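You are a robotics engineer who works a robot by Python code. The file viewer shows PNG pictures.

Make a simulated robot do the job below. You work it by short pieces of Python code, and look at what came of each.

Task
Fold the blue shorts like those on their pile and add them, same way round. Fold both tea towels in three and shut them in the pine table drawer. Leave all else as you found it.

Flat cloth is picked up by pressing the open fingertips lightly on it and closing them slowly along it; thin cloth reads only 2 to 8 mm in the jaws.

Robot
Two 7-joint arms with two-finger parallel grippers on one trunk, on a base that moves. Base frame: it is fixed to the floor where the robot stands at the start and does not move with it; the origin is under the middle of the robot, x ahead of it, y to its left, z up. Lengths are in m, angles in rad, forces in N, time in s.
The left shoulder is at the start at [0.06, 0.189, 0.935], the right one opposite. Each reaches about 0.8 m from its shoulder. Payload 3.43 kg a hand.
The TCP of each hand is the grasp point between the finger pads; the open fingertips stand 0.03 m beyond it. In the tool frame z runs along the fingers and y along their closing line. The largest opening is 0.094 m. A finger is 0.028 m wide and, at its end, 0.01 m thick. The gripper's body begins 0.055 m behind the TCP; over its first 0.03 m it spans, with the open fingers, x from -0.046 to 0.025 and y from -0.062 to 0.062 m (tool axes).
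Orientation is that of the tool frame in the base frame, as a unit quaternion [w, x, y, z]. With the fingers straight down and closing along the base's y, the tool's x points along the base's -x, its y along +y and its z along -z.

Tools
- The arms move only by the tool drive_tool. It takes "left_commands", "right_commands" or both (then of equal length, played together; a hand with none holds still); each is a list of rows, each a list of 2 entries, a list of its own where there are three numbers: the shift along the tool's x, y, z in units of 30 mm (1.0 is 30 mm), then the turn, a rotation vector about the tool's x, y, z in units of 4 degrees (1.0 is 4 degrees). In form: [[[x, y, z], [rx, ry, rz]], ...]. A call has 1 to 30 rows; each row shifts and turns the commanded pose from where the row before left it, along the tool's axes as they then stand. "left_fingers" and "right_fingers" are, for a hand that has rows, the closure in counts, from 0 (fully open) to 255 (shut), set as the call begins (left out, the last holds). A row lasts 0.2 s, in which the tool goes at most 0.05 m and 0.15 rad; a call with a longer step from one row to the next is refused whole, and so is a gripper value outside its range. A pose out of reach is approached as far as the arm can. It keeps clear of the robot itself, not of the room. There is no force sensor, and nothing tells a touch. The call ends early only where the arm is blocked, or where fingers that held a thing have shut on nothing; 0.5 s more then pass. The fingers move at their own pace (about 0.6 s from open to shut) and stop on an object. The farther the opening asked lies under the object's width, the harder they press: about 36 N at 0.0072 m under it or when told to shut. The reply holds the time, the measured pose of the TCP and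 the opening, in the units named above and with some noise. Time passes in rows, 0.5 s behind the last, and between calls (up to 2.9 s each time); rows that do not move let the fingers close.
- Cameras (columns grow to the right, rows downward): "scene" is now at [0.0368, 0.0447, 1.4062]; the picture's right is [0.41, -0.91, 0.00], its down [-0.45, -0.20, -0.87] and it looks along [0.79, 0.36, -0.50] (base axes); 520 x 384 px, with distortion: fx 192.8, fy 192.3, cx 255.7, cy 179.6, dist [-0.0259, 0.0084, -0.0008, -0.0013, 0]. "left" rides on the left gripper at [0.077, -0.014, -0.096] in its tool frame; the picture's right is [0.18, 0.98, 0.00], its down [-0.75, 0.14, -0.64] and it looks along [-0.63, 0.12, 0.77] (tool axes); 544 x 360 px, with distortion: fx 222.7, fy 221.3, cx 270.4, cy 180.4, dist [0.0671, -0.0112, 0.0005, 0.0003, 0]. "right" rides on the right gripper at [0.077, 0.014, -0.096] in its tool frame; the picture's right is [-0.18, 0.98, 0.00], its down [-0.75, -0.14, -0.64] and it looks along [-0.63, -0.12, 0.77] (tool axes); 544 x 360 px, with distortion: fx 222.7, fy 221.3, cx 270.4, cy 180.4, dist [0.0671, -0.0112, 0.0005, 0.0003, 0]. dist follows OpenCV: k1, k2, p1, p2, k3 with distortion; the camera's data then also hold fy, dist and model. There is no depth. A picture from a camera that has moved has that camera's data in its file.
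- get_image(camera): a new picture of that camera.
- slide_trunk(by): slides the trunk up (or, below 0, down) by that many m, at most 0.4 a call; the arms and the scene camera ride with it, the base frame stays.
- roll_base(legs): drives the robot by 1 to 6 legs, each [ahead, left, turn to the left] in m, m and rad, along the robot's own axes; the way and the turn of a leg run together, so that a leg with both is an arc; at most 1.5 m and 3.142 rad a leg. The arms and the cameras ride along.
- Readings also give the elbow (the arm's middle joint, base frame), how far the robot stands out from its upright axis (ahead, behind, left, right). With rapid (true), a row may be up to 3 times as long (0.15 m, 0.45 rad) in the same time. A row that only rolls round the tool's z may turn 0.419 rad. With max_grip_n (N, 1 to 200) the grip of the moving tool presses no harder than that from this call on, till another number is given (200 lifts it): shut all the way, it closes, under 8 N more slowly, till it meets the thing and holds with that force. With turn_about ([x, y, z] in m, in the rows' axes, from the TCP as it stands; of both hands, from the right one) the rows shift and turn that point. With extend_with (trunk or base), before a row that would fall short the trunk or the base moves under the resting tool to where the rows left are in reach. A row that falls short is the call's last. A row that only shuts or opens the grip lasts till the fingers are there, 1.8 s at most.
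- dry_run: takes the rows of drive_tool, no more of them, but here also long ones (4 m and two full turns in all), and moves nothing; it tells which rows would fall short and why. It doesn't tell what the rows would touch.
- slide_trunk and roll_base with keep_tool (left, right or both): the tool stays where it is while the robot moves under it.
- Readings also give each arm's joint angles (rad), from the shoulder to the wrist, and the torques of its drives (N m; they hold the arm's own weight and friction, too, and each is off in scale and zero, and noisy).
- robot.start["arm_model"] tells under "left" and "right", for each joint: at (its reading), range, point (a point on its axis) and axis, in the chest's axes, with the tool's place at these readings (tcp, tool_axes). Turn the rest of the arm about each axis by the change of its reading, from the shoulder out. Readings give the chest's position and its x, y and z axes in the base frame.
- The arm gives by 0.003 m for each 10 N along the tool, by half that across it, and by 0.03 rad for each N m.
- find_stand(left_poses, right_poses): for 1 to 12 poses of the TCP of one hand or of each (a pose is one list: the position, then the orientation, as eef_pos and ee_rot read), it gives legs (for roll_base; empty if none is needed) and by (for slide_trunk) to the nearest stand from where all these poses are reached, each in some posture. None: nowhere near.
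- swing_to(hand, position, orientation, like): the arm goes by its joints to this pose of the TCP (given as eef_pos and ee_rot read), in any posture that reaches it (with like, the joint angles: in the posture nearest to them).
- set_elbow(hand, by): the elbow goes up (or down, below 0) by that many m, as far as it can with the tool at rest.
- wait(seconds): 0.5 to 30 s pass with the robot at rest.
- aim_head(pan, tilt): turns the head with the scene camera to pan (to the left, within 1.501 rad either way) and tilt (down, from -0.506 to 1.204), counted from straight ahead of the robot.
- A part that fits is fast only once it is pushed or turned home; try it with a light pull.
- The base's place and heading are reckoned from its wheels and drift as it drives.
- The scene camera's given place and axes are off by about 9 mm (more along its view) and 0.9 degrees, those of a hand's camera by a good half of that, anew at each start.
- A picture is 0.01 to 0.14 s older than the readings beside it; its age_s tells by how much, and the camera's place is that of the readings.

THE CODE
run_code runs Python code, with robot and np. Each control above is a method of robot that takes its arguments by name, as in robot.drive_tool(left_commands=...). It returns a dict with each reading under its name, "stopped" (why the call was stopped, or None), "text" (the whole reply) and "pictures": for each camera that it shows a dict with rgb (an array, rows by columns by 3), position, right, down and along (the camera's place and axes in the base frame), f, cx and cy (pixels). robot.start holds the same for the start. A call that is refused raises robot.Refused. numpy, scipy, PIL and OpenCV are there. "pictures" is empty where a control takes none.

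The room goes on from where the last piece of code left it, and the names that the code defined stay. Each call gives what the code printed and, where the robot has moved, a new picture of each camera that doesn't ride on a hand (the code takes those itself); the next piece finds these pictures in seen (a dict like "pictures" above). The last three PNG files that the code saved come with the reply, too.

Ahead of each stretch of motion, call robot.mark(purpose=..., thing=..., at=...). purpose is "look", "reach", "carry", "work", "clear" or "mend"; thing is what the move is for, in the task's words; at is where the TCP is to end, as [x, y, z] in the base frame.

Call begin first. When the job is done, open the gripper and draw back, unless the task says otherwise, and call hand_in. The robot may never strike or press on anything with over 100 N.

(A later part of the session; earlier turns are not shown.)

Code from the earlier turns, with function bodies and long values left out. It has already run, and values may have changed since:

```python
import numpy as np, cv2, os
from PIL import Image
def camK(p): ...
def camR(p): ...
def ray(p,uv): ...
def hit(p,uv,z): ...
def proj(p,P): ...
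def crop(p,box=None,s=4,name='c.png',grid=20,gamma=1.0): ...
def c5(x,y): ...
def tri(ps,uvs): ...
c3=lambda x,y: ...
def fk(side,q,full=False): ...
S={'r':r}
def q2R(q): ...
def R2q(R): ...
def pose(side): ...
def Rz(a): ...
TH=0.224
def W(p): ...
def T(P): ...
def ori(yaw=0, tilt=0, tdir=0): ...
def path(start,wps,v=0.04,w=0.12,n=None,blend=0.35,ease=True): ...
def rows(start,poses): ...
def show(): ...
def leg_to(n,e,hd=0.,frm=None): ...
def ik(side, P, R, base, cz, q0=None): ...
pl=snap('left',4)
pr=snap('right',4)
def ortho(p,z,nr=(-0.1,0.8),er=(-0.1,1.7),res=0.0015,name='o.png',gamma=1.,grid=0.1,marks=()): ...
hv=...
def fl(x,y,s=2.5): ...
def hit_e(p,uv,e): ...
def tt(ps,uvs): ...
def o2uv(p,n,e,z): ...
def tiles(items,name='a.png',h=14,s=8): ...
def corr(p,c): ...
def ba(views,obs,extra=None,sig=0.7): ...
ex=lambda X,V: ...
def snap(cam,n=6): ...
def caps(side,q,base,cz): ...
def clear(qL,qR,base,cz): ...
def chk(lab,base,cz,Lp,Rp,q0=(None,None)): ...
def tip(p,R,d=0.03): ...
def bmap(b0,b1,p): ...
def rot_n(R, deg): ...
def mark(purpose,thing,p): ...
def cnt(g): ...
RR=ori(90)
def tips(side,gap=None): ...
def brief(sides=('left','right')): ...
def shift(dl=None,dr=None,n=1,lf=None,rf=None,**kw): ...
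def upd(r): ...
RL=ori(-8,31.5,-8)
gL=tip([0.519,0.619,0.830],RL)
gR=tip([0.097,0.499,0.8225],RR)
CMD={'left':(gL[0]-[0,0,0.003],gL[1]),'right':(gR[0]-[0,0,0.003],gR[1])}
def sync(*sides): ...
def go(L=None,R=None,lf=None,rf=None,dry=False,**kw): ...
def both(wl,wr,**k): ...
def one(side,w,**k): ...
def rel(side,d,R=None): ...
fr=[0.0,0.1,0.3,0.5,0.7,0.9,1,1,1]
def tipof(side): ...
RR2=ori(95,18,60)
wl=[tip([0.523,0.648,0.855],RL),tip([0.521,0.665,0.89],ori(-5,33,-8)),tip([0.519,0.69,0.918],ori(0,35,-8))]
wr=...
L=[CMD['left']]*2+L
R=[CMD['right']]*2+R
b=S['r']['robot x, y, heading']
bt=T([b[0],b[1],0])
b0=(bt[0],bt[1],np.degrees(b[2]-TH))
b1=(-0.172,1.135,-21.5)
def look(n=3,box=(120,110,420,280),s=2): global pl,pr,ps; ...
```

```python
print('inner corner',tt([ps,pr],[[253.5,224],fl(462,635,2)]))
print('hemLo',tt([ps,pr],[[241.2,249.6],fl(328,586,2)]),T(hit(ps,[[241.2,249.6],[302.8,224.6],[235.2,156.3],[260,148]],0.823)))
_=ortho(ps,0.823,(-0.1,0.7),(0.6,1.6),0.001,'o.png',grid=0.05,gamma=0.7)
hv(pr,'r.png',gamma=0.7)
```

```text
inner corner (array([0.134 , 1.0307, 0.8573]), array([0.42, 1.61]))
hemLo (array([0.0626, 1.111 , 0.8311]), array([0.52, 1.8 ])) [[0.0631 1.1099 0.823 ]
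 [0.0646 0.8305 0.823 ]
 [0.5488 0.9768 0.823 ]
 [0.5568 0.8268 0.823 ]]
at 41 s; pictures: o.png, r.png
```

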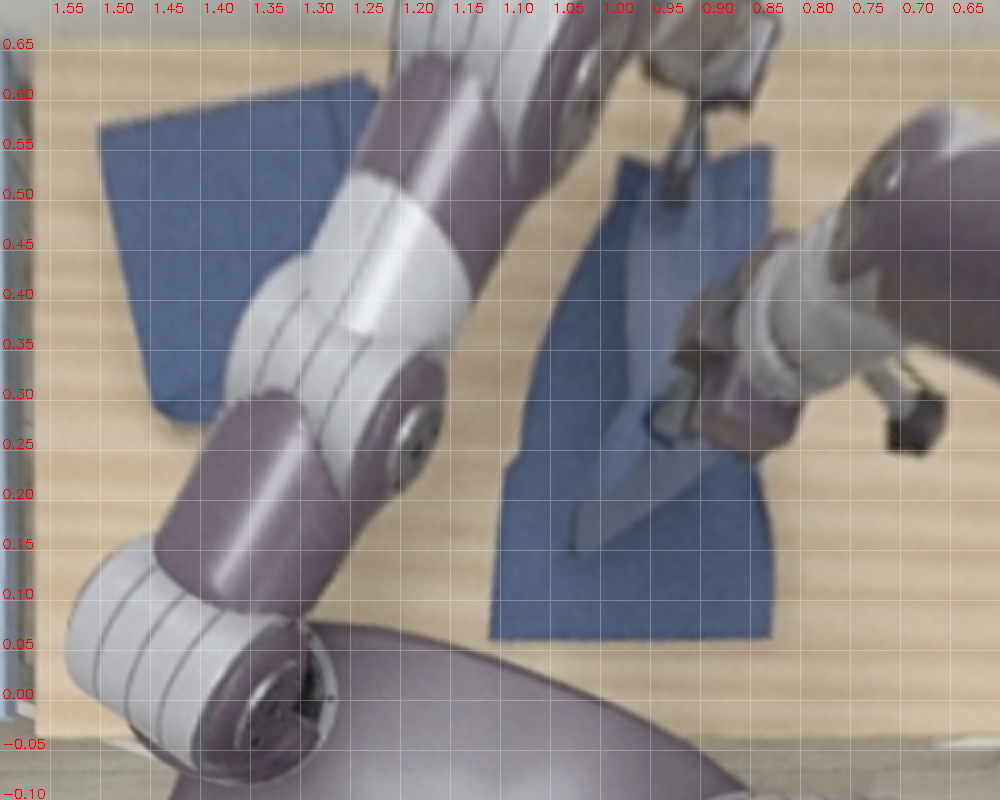

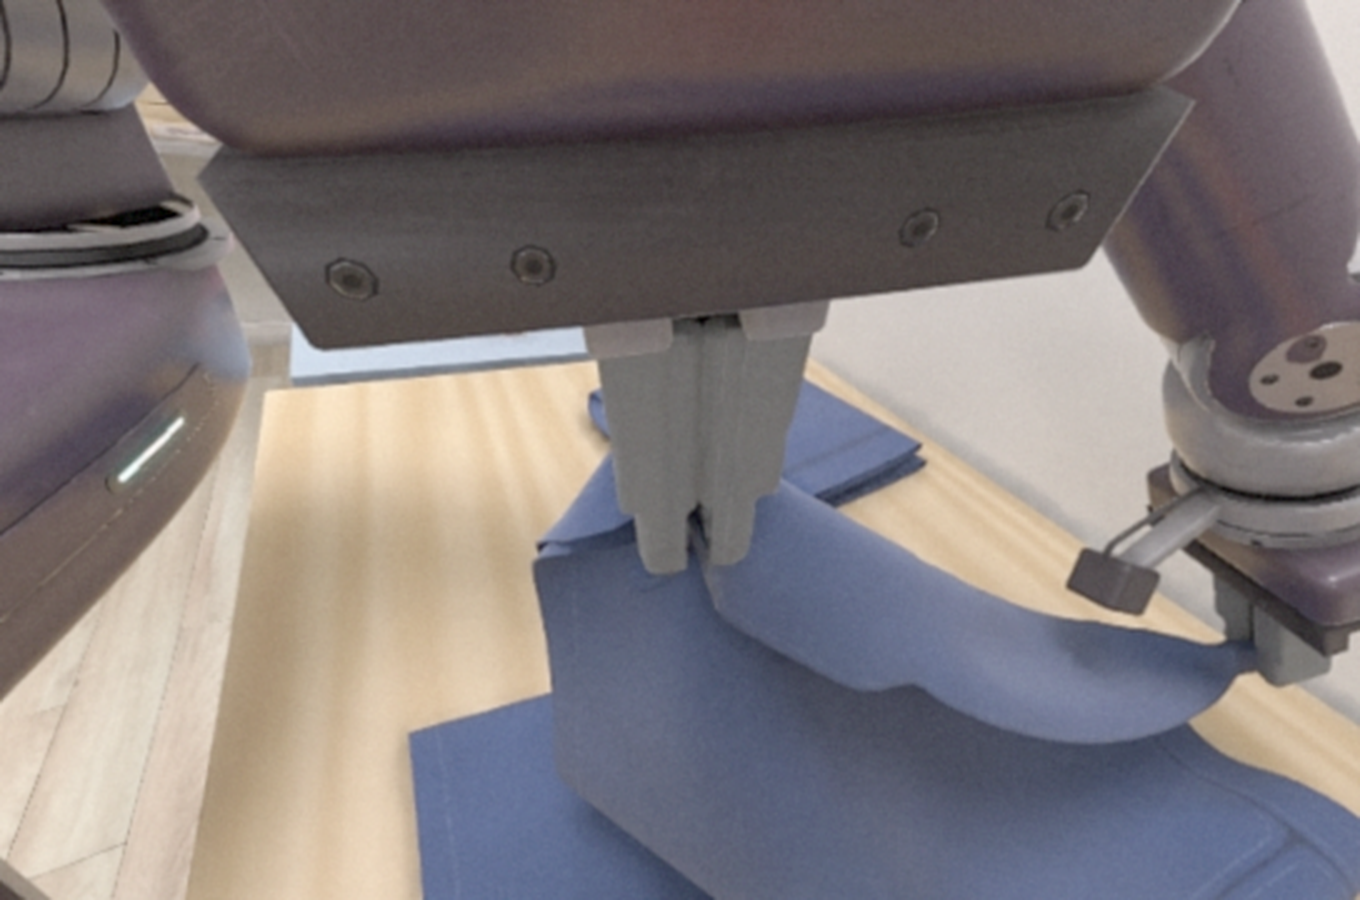

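```python
def base():
    b=S['r']['robot x, y, heading']; bt=T([b[0],b[1],0]); return (bt[0],bt[1],np.degrees(b[2]-TH))
def qnow(): return (np.array(S['r']['left_joint angles']),np.array(S['r']['right_joint angles']))
def czn(): return S['r']['chest position'][2]
b=base()
for aL,aR,fR in ((-45,-45,20),(-60,-60,25),(-75,-75,30)):
    q=chk('mid  %d'%aR,b,czn(),tip([0.52,0.86,0.945],rot_n(ori(0,33,0),aL)),tip([0.115,0.80,1.075],rot_n(ori(90,fR,0),aR)),qnow())
    q=chk('half %d'%aR,b,czn(),tip([0.52,0.92,0.89],rot_n(ori(0,33,0),aL)),tip([0.115,0.95,0.99],rot_n(ori(90,fR,0),aR)),q)
for aR,fR in ((-10,10),(-20,10),(-30,20),(-45,25)):
    chk('end %d'%aR,b,czn(),tip([0.52,0.95,0.845],rot_n(ori(0,33,0),-55)),tip([0.12,1.08,0.84],rot_n(ori(90,fR,0),aR)),q)
```

```text
mid  -45 L err 0.000 0.00 [-0.22  1.42 -0.45  1.36  2.07  0.22 -1.15] R err 0.000 0.00 [-0.45 -0.31  0.72  2.18 -1.41  0.78 -0.44] clear (0.128, 0.138)
half -45 L err 0.000 0.00 [-0.12  1.45 -0.41  1.49  2.36  0.4  -1.54] R err 0.000 0.00 [-1.02  0.06  0.83  1.92 -1.13  0.95 -0.07] clear (0.024, 0.044)
mid  -60 L err 0.000 0.00 [-0.17  1.38 -0.27  1.36 -0.74 -0.55  1.75] R err 0.008 0.05 [-0.53 -0.31  0.87  2.19 -1.67  0.96 -0.21] clear (0.138, 0.11)
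half -60 L err 0.000 0.00 [-0.06  1.43 -0.22  1.41 -0.74 -0.71  1.65] R err 0.014 0.14 [-1.1   0.8  -0.21  2.57 -1.36  0.96  0.27] clear (0.03, 0.009)
mid  -75 L err 0.000 0.00 [-0.14  1.47 -0.26  1.33 -0.65 -0.83  1.79] R err 0.034 0.24 [-0.43 -0.31  0.87  2.22 -1.92  0.96 -0.23] clear (0.166, 0.108)
half -75 L err 0.000 0.00 [-0.03  1.55 -0.21  1.33 -0.72 -0.97  1.74] R err 0.047 0.33 [-1.24  0.86 -0.1   2.57 -1.35  0.96  0.35] clear (0.029, -0.039)
end -10 L err 0.000 0.00 [-0.03  1.5  -0.21  1.38 -0.75 -0.68  1.57] R err 0.000 0.00 [-0.97  0.96 -0.16  2.28 -1.51  0.24  0.53] clear (0.01, 0.039)
end -20 L err 0.000 0.00 [-0.03  1.5  -0.21  1.38 -0.75 -0.68  1.57] R err 0.000 0.00 [-1.07  1.02 -0.18  2.19 -1.09  0.43  0.17] clear (-0.019, 0.03)
end -30 L err 0.000 0.00 [-0.03  1.5  -0.21  1.38 -0.75 -0.68  1.57] R err 0.000 0.00 [-1.21  1.1  -0.18  2.17 -1.28  0.63  0.46] clear (-0.038, -0.015)
end -45 L err 0.000 0.00 [-0.03  1.5  -0.21  1.38 -0.75 -0.68  1.57] R err 0.000 0.00 [-1.33  1.24 -0.18  2.02 -1.14  0.9   0.33] clear (-0.073, -0.041)
at 41 s; pictures: none, as the robot has not moved
```

```python
RLa=rot_n(ori(0,33,0),-50); RRa=rot_n(ori(90,22,0),-47)
wl=[tip([0.517,0.89,0.935],rot_n(ori(-8,34,-12),-20)),tip([0.52,0.86,0.945],RLa)]
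wr=[tip([0.135,0.89,1.085],rot_n(ori(82,18,10),-12)),tip([0.118,0.80,1.088],RRa)]
L,R=both(wl,wr,v=0.025,w=0.10)
if go(L,R,dry=True):
    mark('work','blue shorts',wr[-1][0]); go(L,R); show(); look()
```

```text
left T [0.5037 0.8792 0.9616] z [ 0.54 -0.64 -0.54] y [-0.    0.64 -0.76] gap 0.0088 q [-0.204, 1.363, -0.342, 1.349, 2.253, 0.325, -1.304] tq [2.03, -18.83, -9.88, -5.46, 0.28, 0.31, 0.27]
right T [0.1069 0.8203 1.1066] z [ 0.38 -0.67 -0.64] y [-0.93 -0.27 -0.26] gap 0.004 q [-0.457, -0.169, 0.452, 2.351, -1.524, 0.785, -0.333] tq [0.42, -5.97, -6.53, -3.65, -0.1, 1.05, -0.16]
t 44.5 base T [-0.1695  1.1358] hd -0.362 chest z 1.1572 out [0.76, 0.25, 0.27, 0.28]
at 48 s; pictures: scene, h.png, a.png
```

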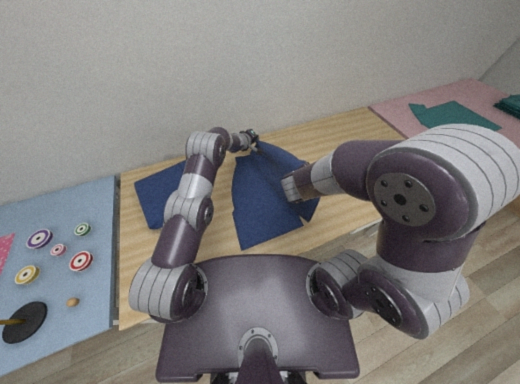

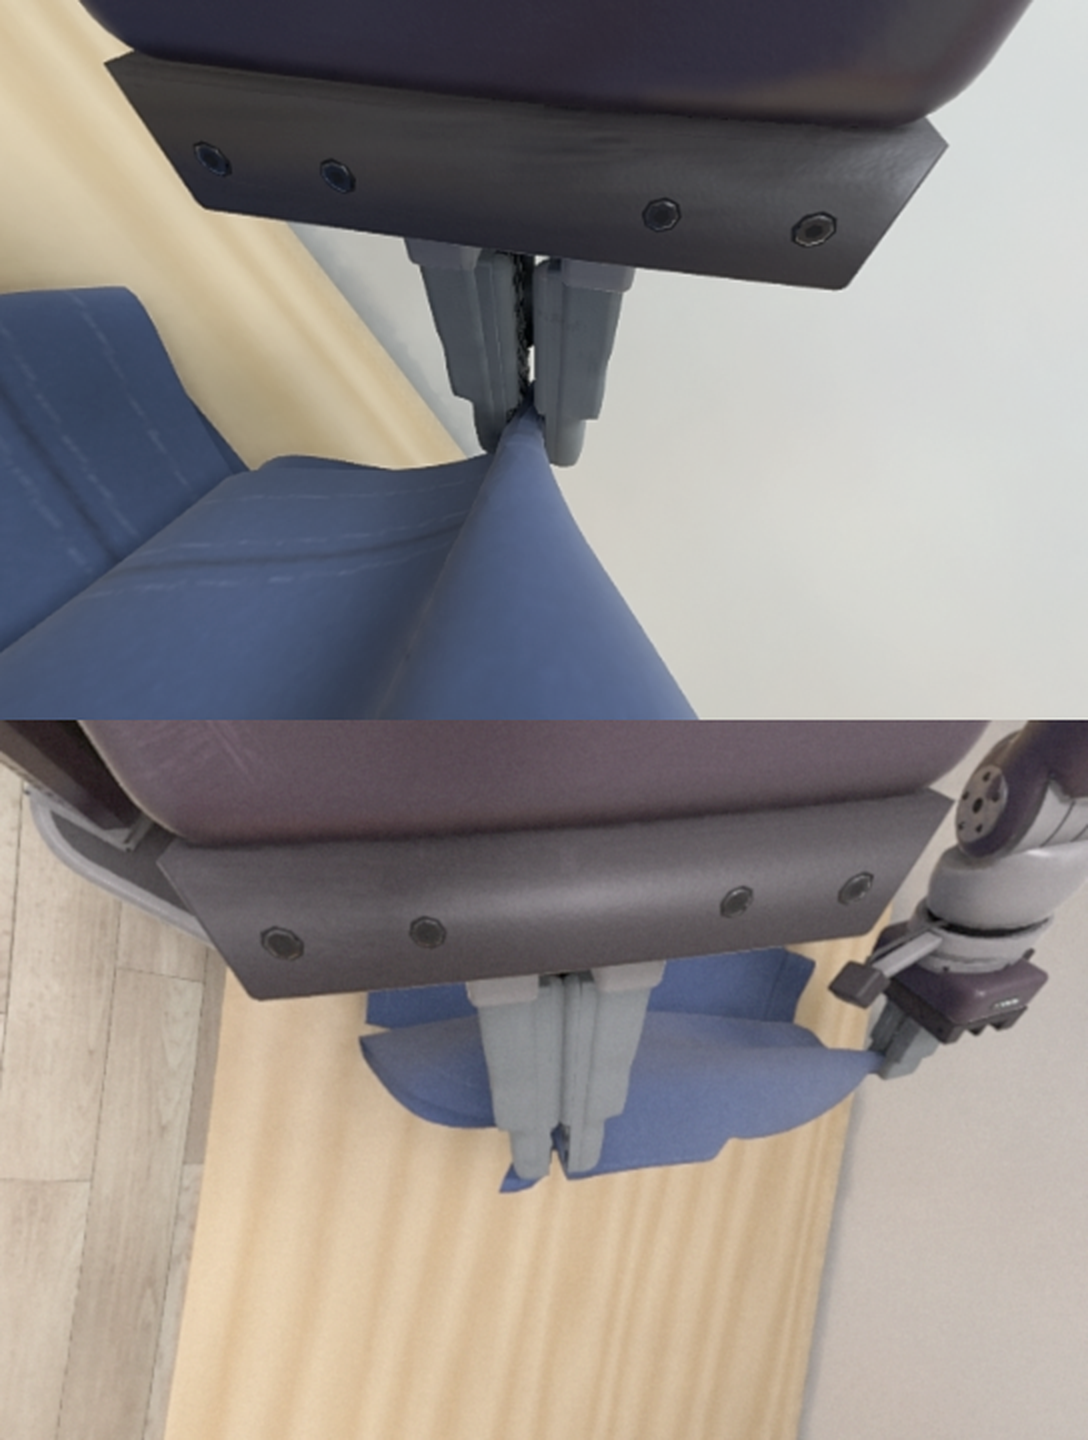

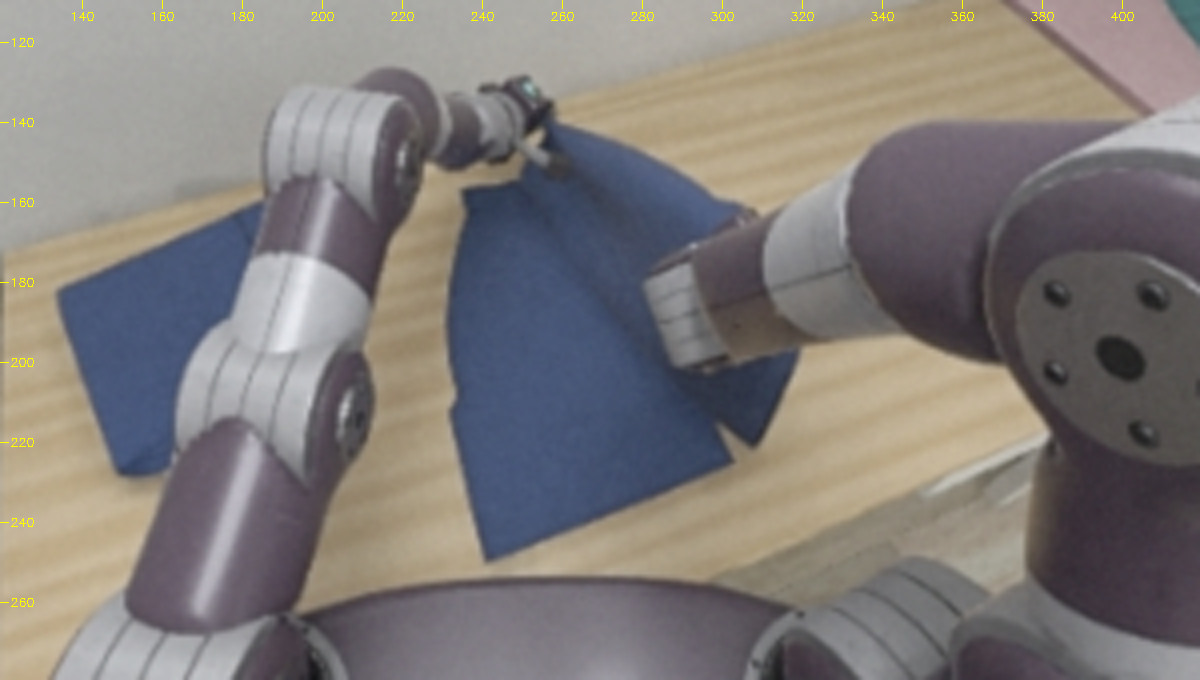

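```python
print('inner corner',tt([ps,pr],[[307.7,221.2],fl(358,317,2)]))
print('bottom inner',tt([ps,pr],[[302.8,224.6],fl(365,302,2)]))
print('notch',tt([ps,pr],[[300,159.5],fl(728,419,2)]))
```

```text
inner corner (array([0.059 , 0.821 , 0.8629]), array([0.31, 0.88]))
bottom inner (array([0.0632, 0.8333, 0.8282]), array([0.17, 0.45]))
notch (array([0.2263, 0.8026, 1.0591]), array([0.07, 0.32]))
at 48 s; pictures: none, as the robot has not moved
```

```python
RLb=rot_n(ori(0,33,0),-65)
wl=[tip([0.521,0.885,0.928],rot_n(ori(0,33,0),-56)),tip([0.523,0.915,0.90],RLb)]
wr=[tip([0.121,0.812,1.043],RRa),tip([0.122,0.865,1.022],RRa),tip([0.122,0.925,0.993],rot_n(ori(90,22,0),-45))]
chk('b',base(),czn(),wl[-1],wr[-1],qnow())
L,R=both(wl,wr,v=0.018,w=0.10)
if go(L,R,dry=True):
    mark('work','blue shorts',wr[-1][0]); go(L,R); show(); look()
```

```text
b L err 0.000 0.00 [-0.06  1.47 -0.26  1.41  2.4   0.78 -1.45] R err 0.000 0.00 [-0.94  0.16  0.62  2.13 -1.32  0.89  0.06] clear (0.057, 0.055)
left T [0.5062 0.9373 0.9108] z [ 0.55 -0.76 -0.36] y [ 0.    0.42 -0.91] gap 0.0084 q [-0.059, 1.468, -0.274, 1.417, 2.41, 0.773, -1.454] tq [0.65, -18.52, -8.85, -4.33, 0.42, 0.83, 0.23]
right T [0.1108 0.9441 1.0125] z [ 0.37 -0.66 -0.66] y [-0.93 -0.26 -0.26] gap 0.004 q [-0.935, 0.143, 0.648, 2.11, -1.314, 0.895, 0.049] tq [0.03, -9.58, -6.68, -2.13, -0.19, 0.86, -0.07]
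t 51.9 base T [-0.1695  1.1358] hd -0.362 chest z 1.1576 out [0.74, 0.25, 0.26, 0.28]
at 52 s; pictures: scene, h.png, a.png
```

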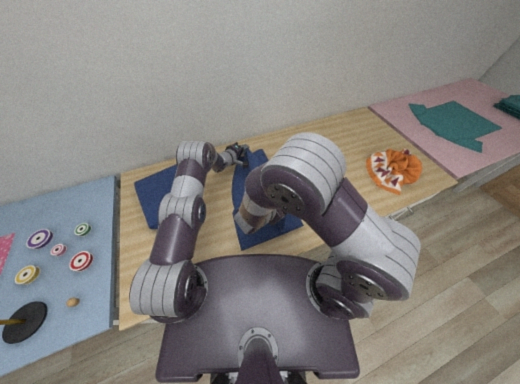

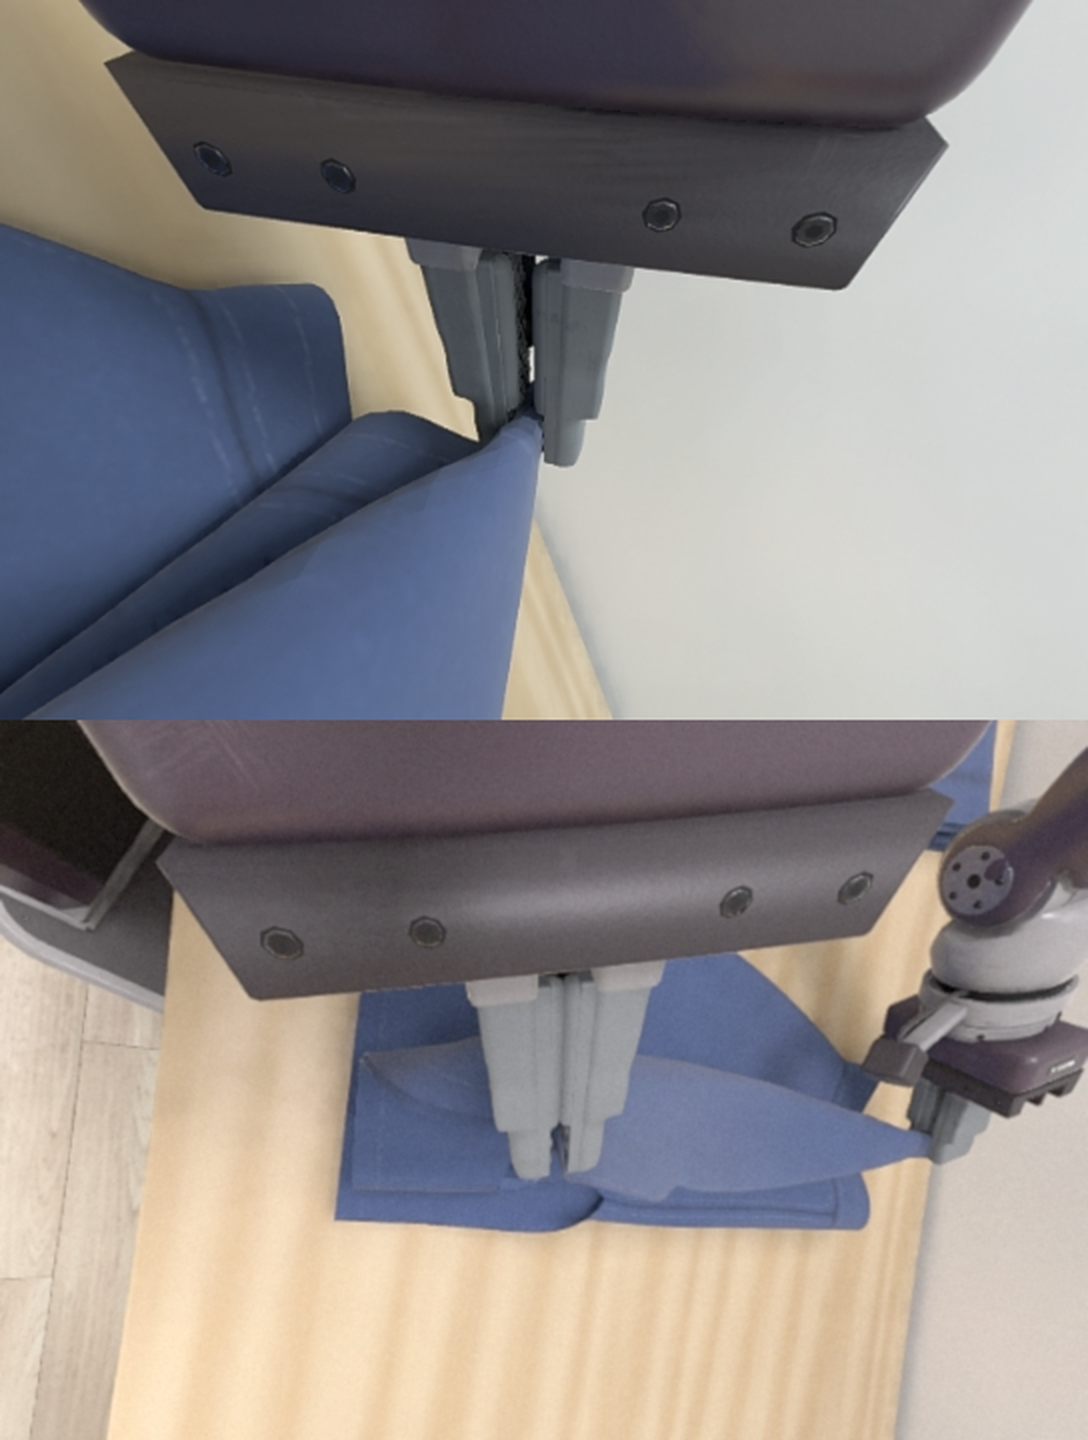

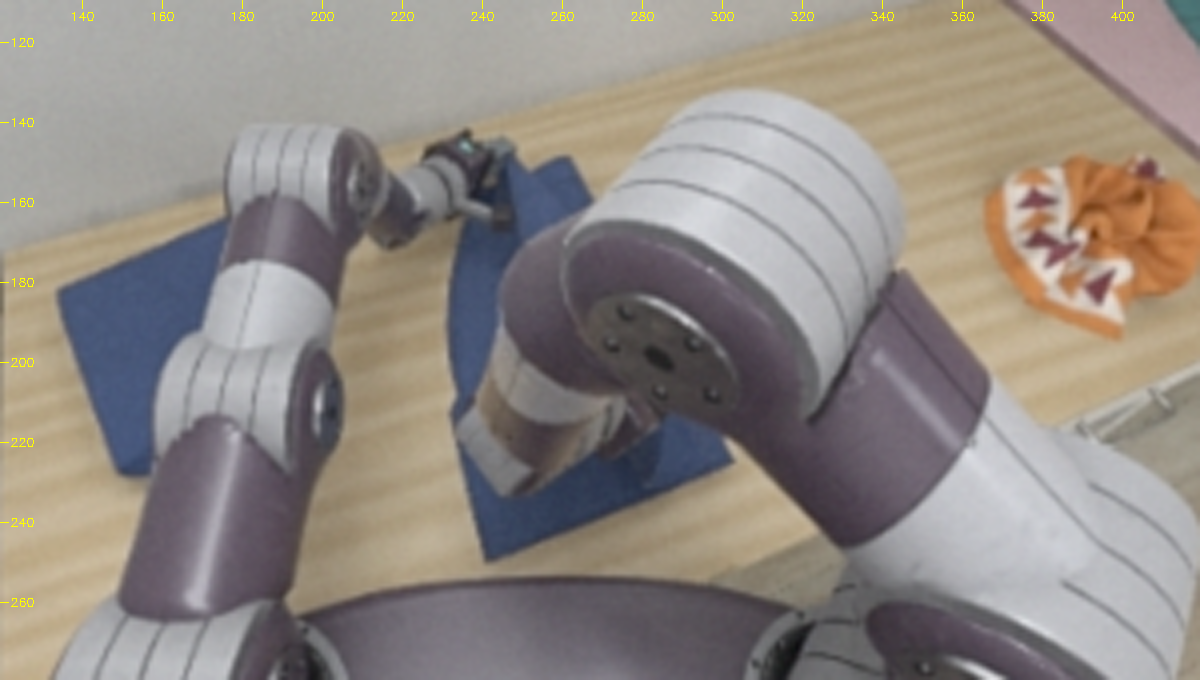

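```python
_=ortho(pr,0.828,(-0.05,0.65),(0.7,1.2),0.0007,'o.png',grid=0.05,gamma=0.7)
hv(pr,'r.png',gamma=0.7)
b=base()
for aL in (-55,-65):
  for aR,fR in ((-10,10),(-20,10),(-30,15),(-40,20)):
    chk('end %d %d'%(aL,aR),b,czn(),tip([0.52,0.955,0.86],rot_n(ori(0,33,0),aL)),tip([0.122,1.03,0.90],rot_n(ori(90,fR,0),aR)),qnow())
```

```text
end -55 -10 L err 0.000 0.00 [-0.02  1.47 -0.26  1.45  2.38  0.69 -1.56] R err 0.000 0.00 [-0.83  0.37  0.49  2.06 -1.02  0.27 -0.13] clear (0.059, 0.051)
end -55 -20 L err 0.000 0.00 [-0.02  1.47 -0.26  1.45  2.38  0.69 -1.56] R err 0.000 0.00 [-0.94  0.4   0.54  1.94 -0.94  0.49 -0.14] clear (0.026, 0.046)
end -55 -30 L err 0.000 0.00 [-0.02  1.47 -0.26  1.45  2.38  0.69 -1.56] R err 0.000 0.00 [-1.07  0.44  0.61  1.86 -1.05  0.67  0.04] clear (0.006, 0.027)
end -55 -40 L err 0.000 0.00 [-0.02  1.47 -0.26  1.45  2.38  0.69 -1.56] R err 0.000 0.00 [-1.17  0.52  0.64  1.79 -1.1   0.84  0.14] clear (-0.01, -0.008)
end -65 -10 L err 0.000 0.00 [ 0.02  1.54 -0.24  1.41  2.37  0.87 -1.5 ] R err 0.000 0.00 [-0.83  0.37  0.49  2.06 -1.02  0.27 -0.13] clear (0.064, 0.051)
end -65 -20 L err 0.000 0.00 [ 0.02  1.54 -0.24  1.41  2.37  0.87 -1.5 ] R err 0.000 0.00 [-0.94  0.4   0.54  1.94 -0.94  0.49 -0.14] clear (0.03, 0.046)
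end -65 -30 L err 0.000 0.00 [ 0.02  1.54 -0.24  1.41  2.37  0.87 -1.5 ] R err 0.000 0.00 [-1.07  0.44  0.61  1.86 -1.05  0.67  0.04] clear (0.01, 0.027)
end -65 -40 L err 0.000 0.00 [ 0.02  1.54 -0.24  1.41  2.37  0.87 -1.5 ] R err 0.000 0.00 [-1.17  0.52  0.64  1.79 -1.1   0.84  0.14] clear (-0.007, -0.008)
at 52 s; pictures: o.png, r.png
```

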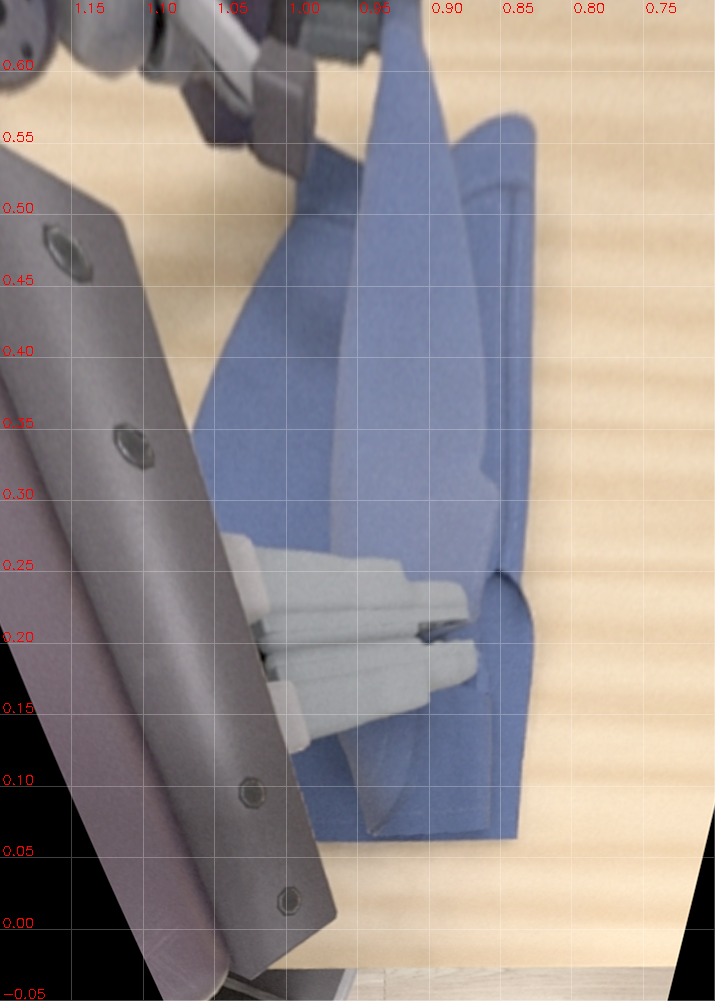

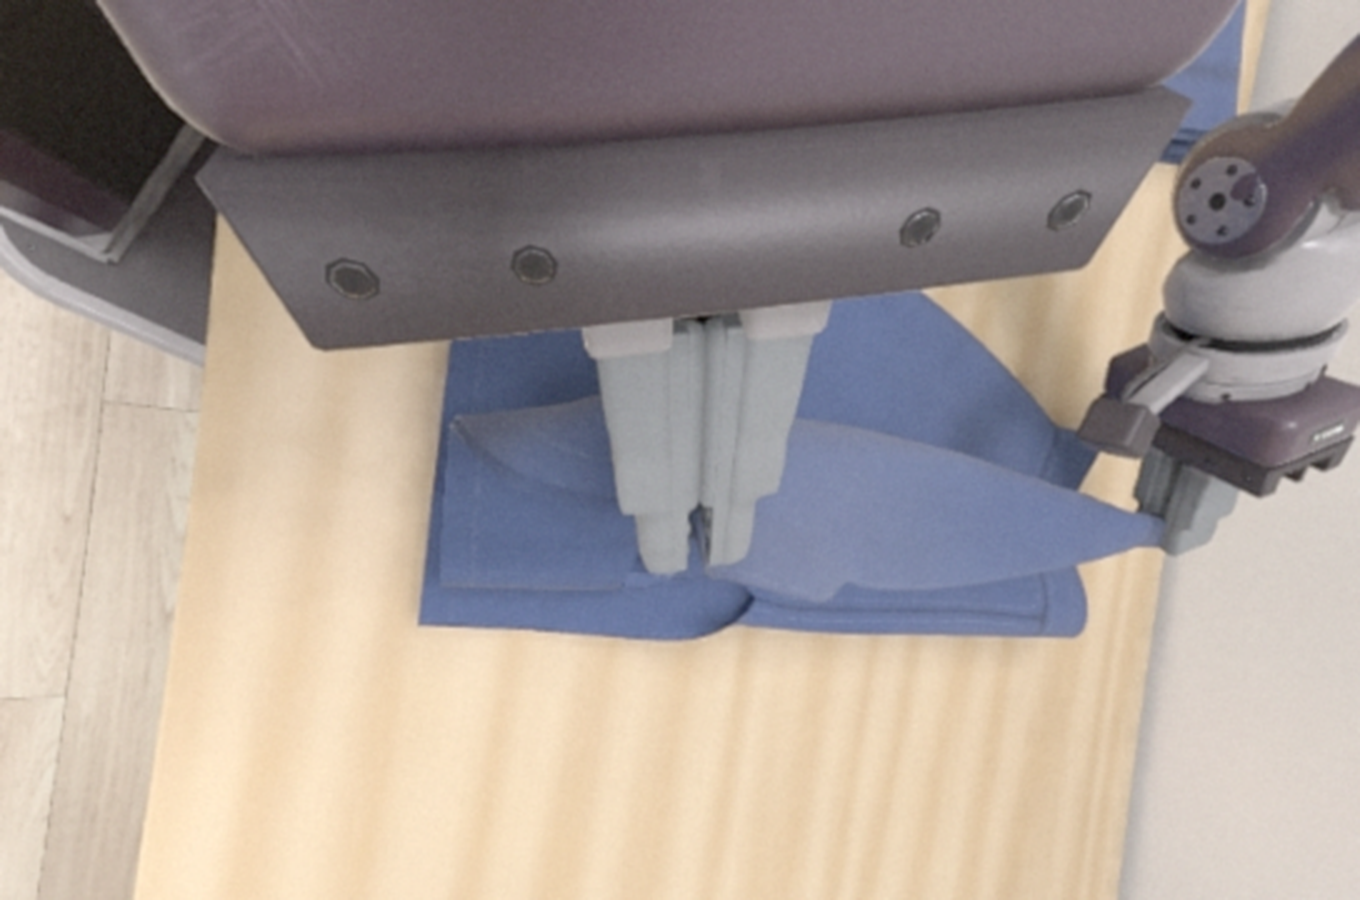

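```python
wl=[tip([0.521,0.875,0.94],rot_n(ori(0,33,0),-56)),tip([0.518,0.80,0.948],rot_n(ori(0,35,0),-48))]
wr=[tip([0.122,0.86,1.055],RRa),tip([0.116,0.77,1.085],RRa)]
L,R=both(wl,wr,v=0.028,w=0.10)
wl2=[tip([0.518,0.79,0.925],rot_n(ori(0,35,0),-48)),tip([0.519,0.805,0.905],rot_n(ori(0,35,0),-50))]
wr2=[tip([0.116,0.773,1.04],RRa),tip([0.118,0.815,1.012],RRa)]
L2=path(wl[-1],wl2,n=7); R2=path(wr[-1],wr2,n=7)
if go(L+L2,R+R2,dry=True):
    mark('mend','blue shorts',wr2[-1][0]); go(L+L2,R+R2); show(); look(); _=ortho(pr,0.828,(-0.05,0.65),(0.65,1.15),0.0007,'o.png',grid=0.05,gamma=0.7)
```

```text
left T [0.502  0.8223 0.921 ] z [ 0.57 -0.62 -0.53] y [-0.    0.65 -0.76] gap 0.0086 q [-0.304, 1.524, -0.248, 0.988, 2.332, 0.185, -1.306] tq [1.17, -20.18, -10.02, -5.44, 0.23, 0.57, 0.29]
right T [0.1053 0.8346 1.0303] z [ 0.38 -0.68 -0.63] y [-0.93 -0.28 -0.25] gap 0.004 q [-0.529, 0.031, 0.623, 2.299, -1.758, 0.838, 0.099] tq [0.07, -7.9, -6.83, -2.35, -0.08, 0.89, -0.11]
t 56.5 base T [-0.1695  1.1358] hd -0.362 chest z 1.1563 out [0.78, 0.25, 0.27, 0.28]
at 57 s; pictures: scene, h.png, a.png, o.png
```

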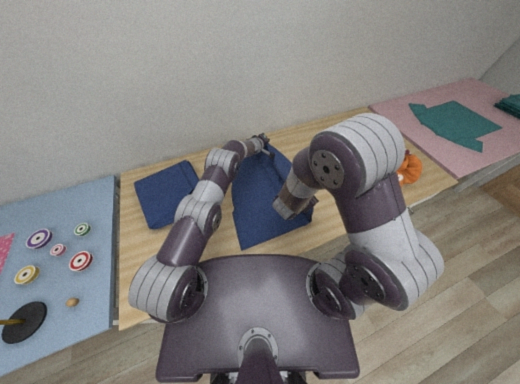

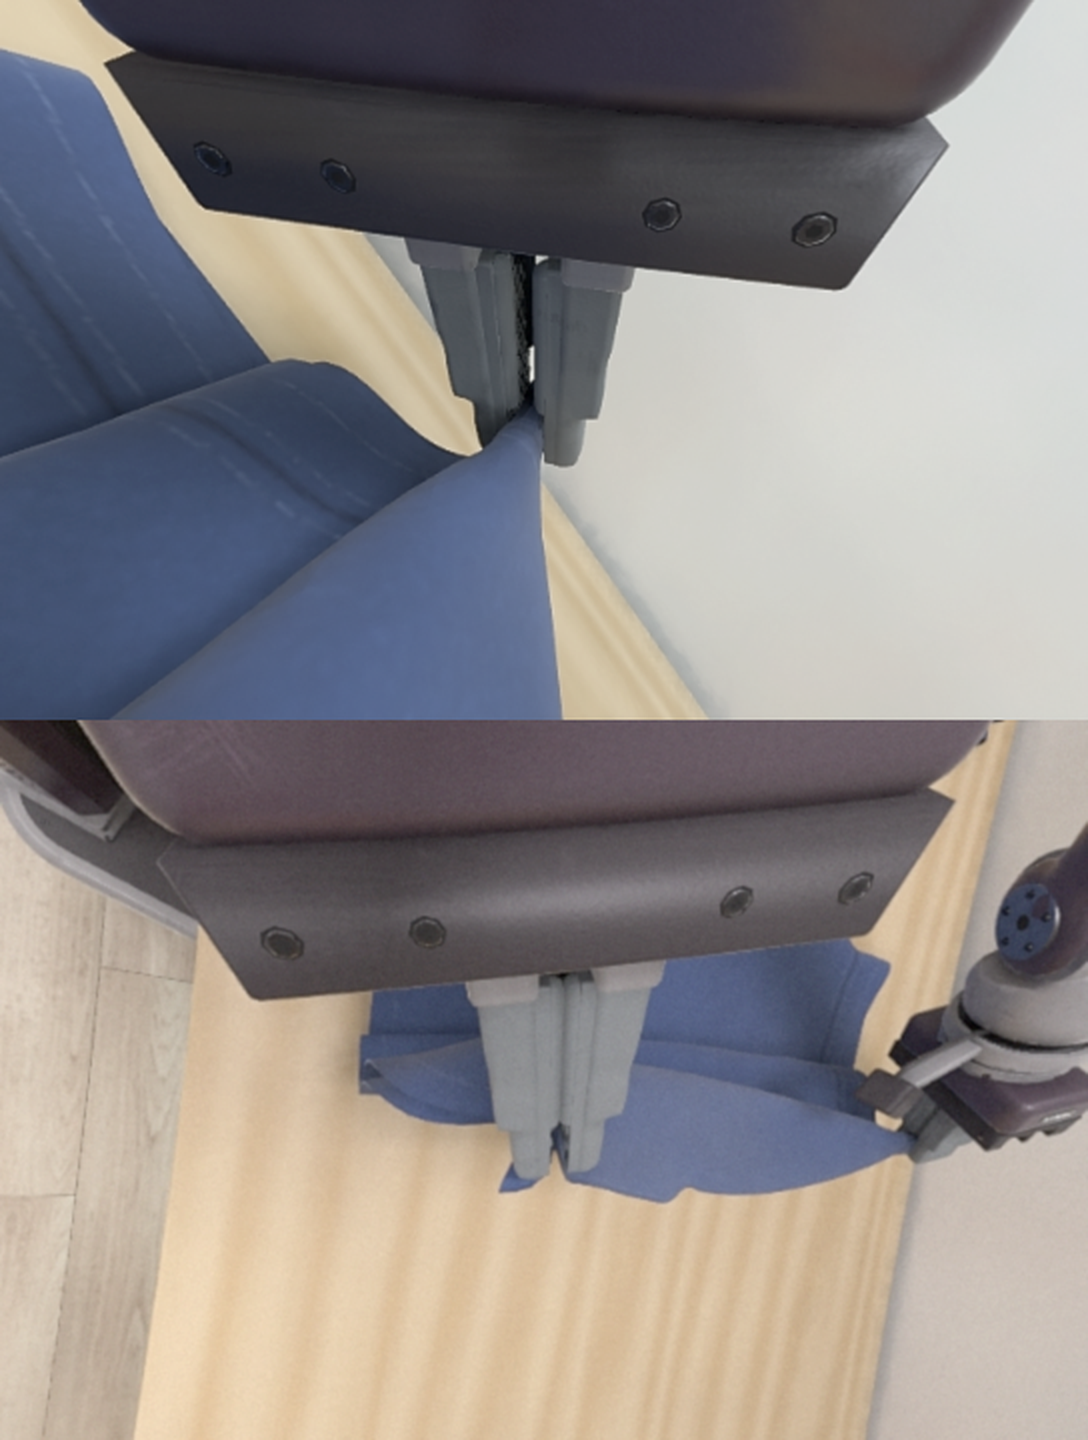

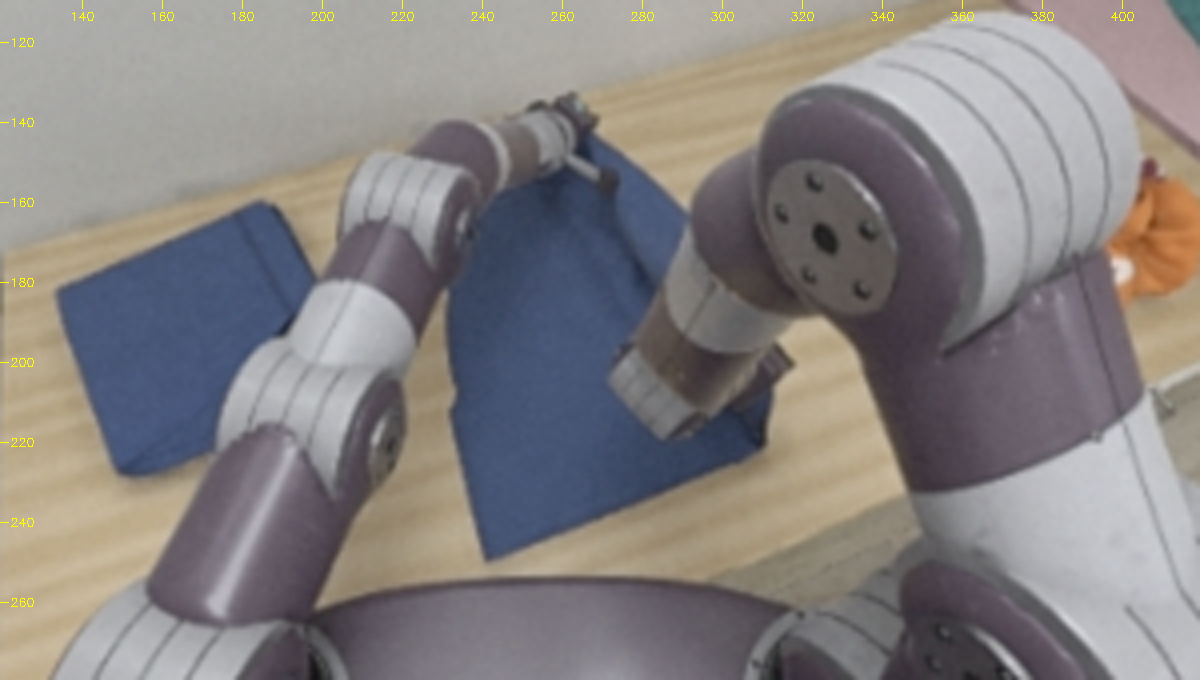

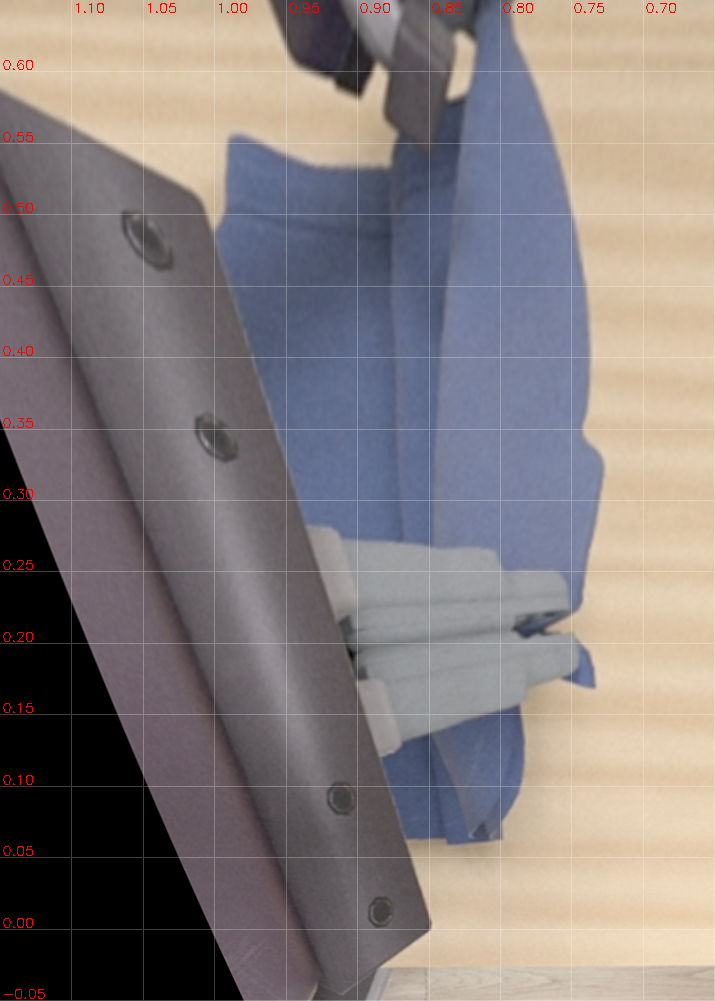

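```python
pr=snap('right',10); ps=snap('scene',12)
im=pr['rgb'][::-1,::-1][135:225,160:260]; im=(255*(im/255.)**0.6).astype(np.uint8)
Image.fromarray(cv2.resize(im,None,fx=10,fy=10,interpolation=cv2.INTER_CUBIC)).save('b.png')
crop(ps,(275,185,335,240),16,'a.png',grid=10,gamma=0.5)
```

```text
at 57 s; pictures: b.png, a.png
```

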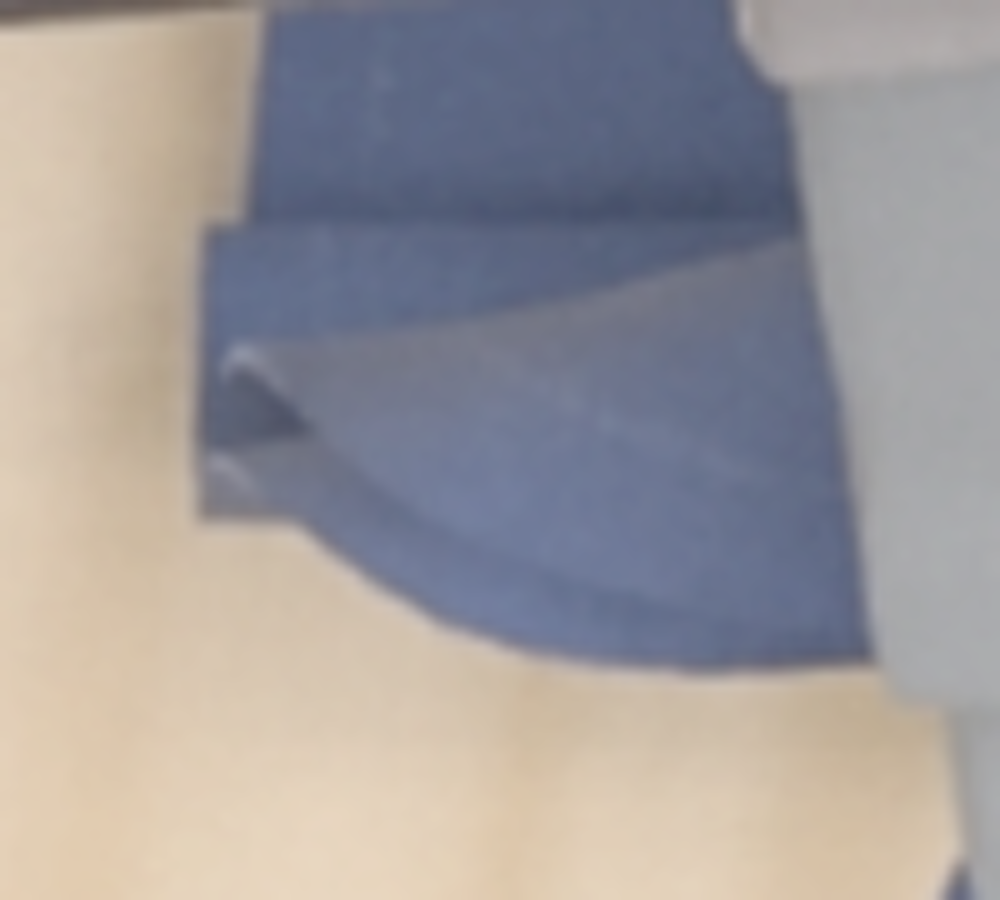

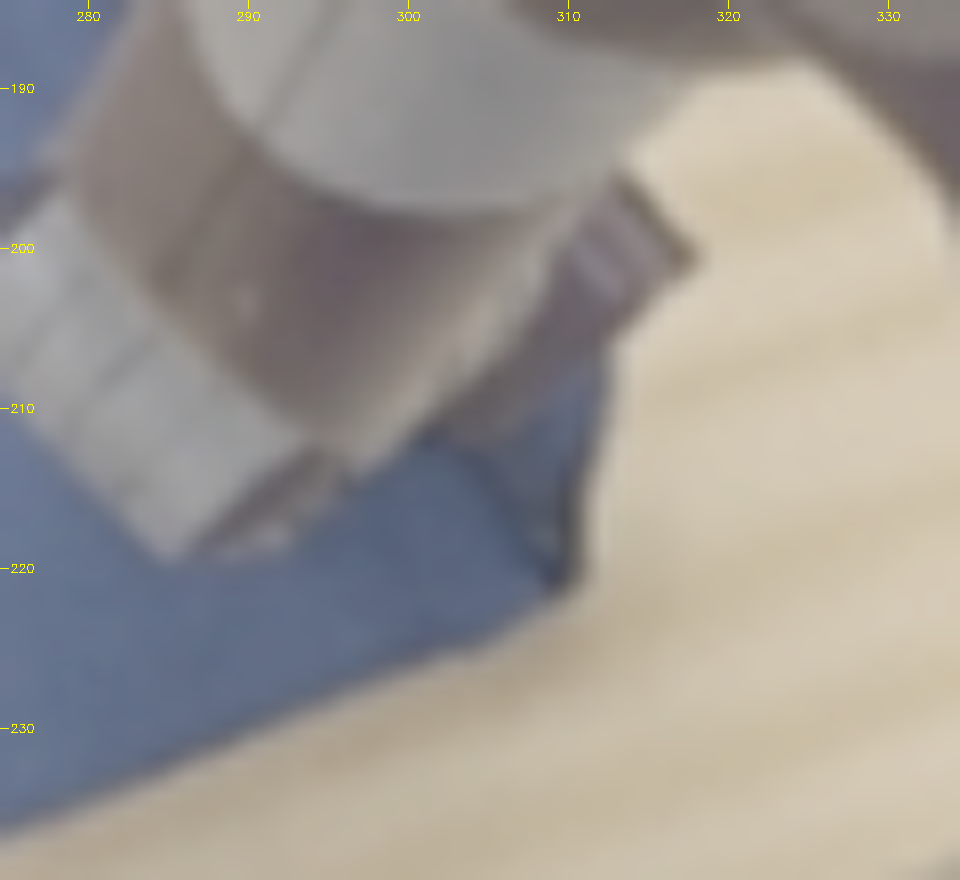

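```python
RLc=rot_n(ori(0,35,0),-42); RRc=rot_n(ori(90,22,0),-35)
wl=[tip([0.518,0.79,0.95],RLc),tip([0.515,0.768,0.985],RLc),tip([0.515,0.765,0.945],RLc),tip([0.516,0.77,0.915],RLc)]
wr=[tip([0.118,0.76,1.035],RRa),tip([0.118,0.705,1.04],RRc),tip([0.118,0.70,1.02],RRc),tip([0.118,0.715,1.005],RRc)]
L=path(CMD['left'],wl[:2],n=7)+path(wl[1],wl[2:],n=6); R=path(CMD['right'],wr[:2],n=7)+path(wr[1],wr[2:],n=6)
if go(L,R,dry=True):
    mark('mend','blue shorts',wr[-1][0]); go(L,R); show(); look()
```

```text
left T [0.4982 0.7849 0.9331] z [ 0.57 -0.55 -0.61] y [-0.    0.74 -0.67] gap 0.0086 q [-0.379, 1.649, -0.237, 0.571, 0.066, 0.243, 0.929] tq [0.96, -20.76, -10.91, -6.01, 0.11, -1.34, 0.2]
right T [0.106  0.7299 1.0271] z [ 0.37 -0.53 -0.76] y [-0.93 -0.21 -0.31] gap 0.004 q [0.072, -0.093, 0.714, 2.159, -2.25, 0.431, 0.059] tq [0.23, -8.79, -7.86, -3.81, -0.15, 0.58, -0.12]
t 61.3 base T [-0.1695  1.1358] hd -0.362 chest z 1.1578 out [0.79, 0.25, 0.27, 0.33]
at 62 s; pictures: scene, h.png, a.png
```

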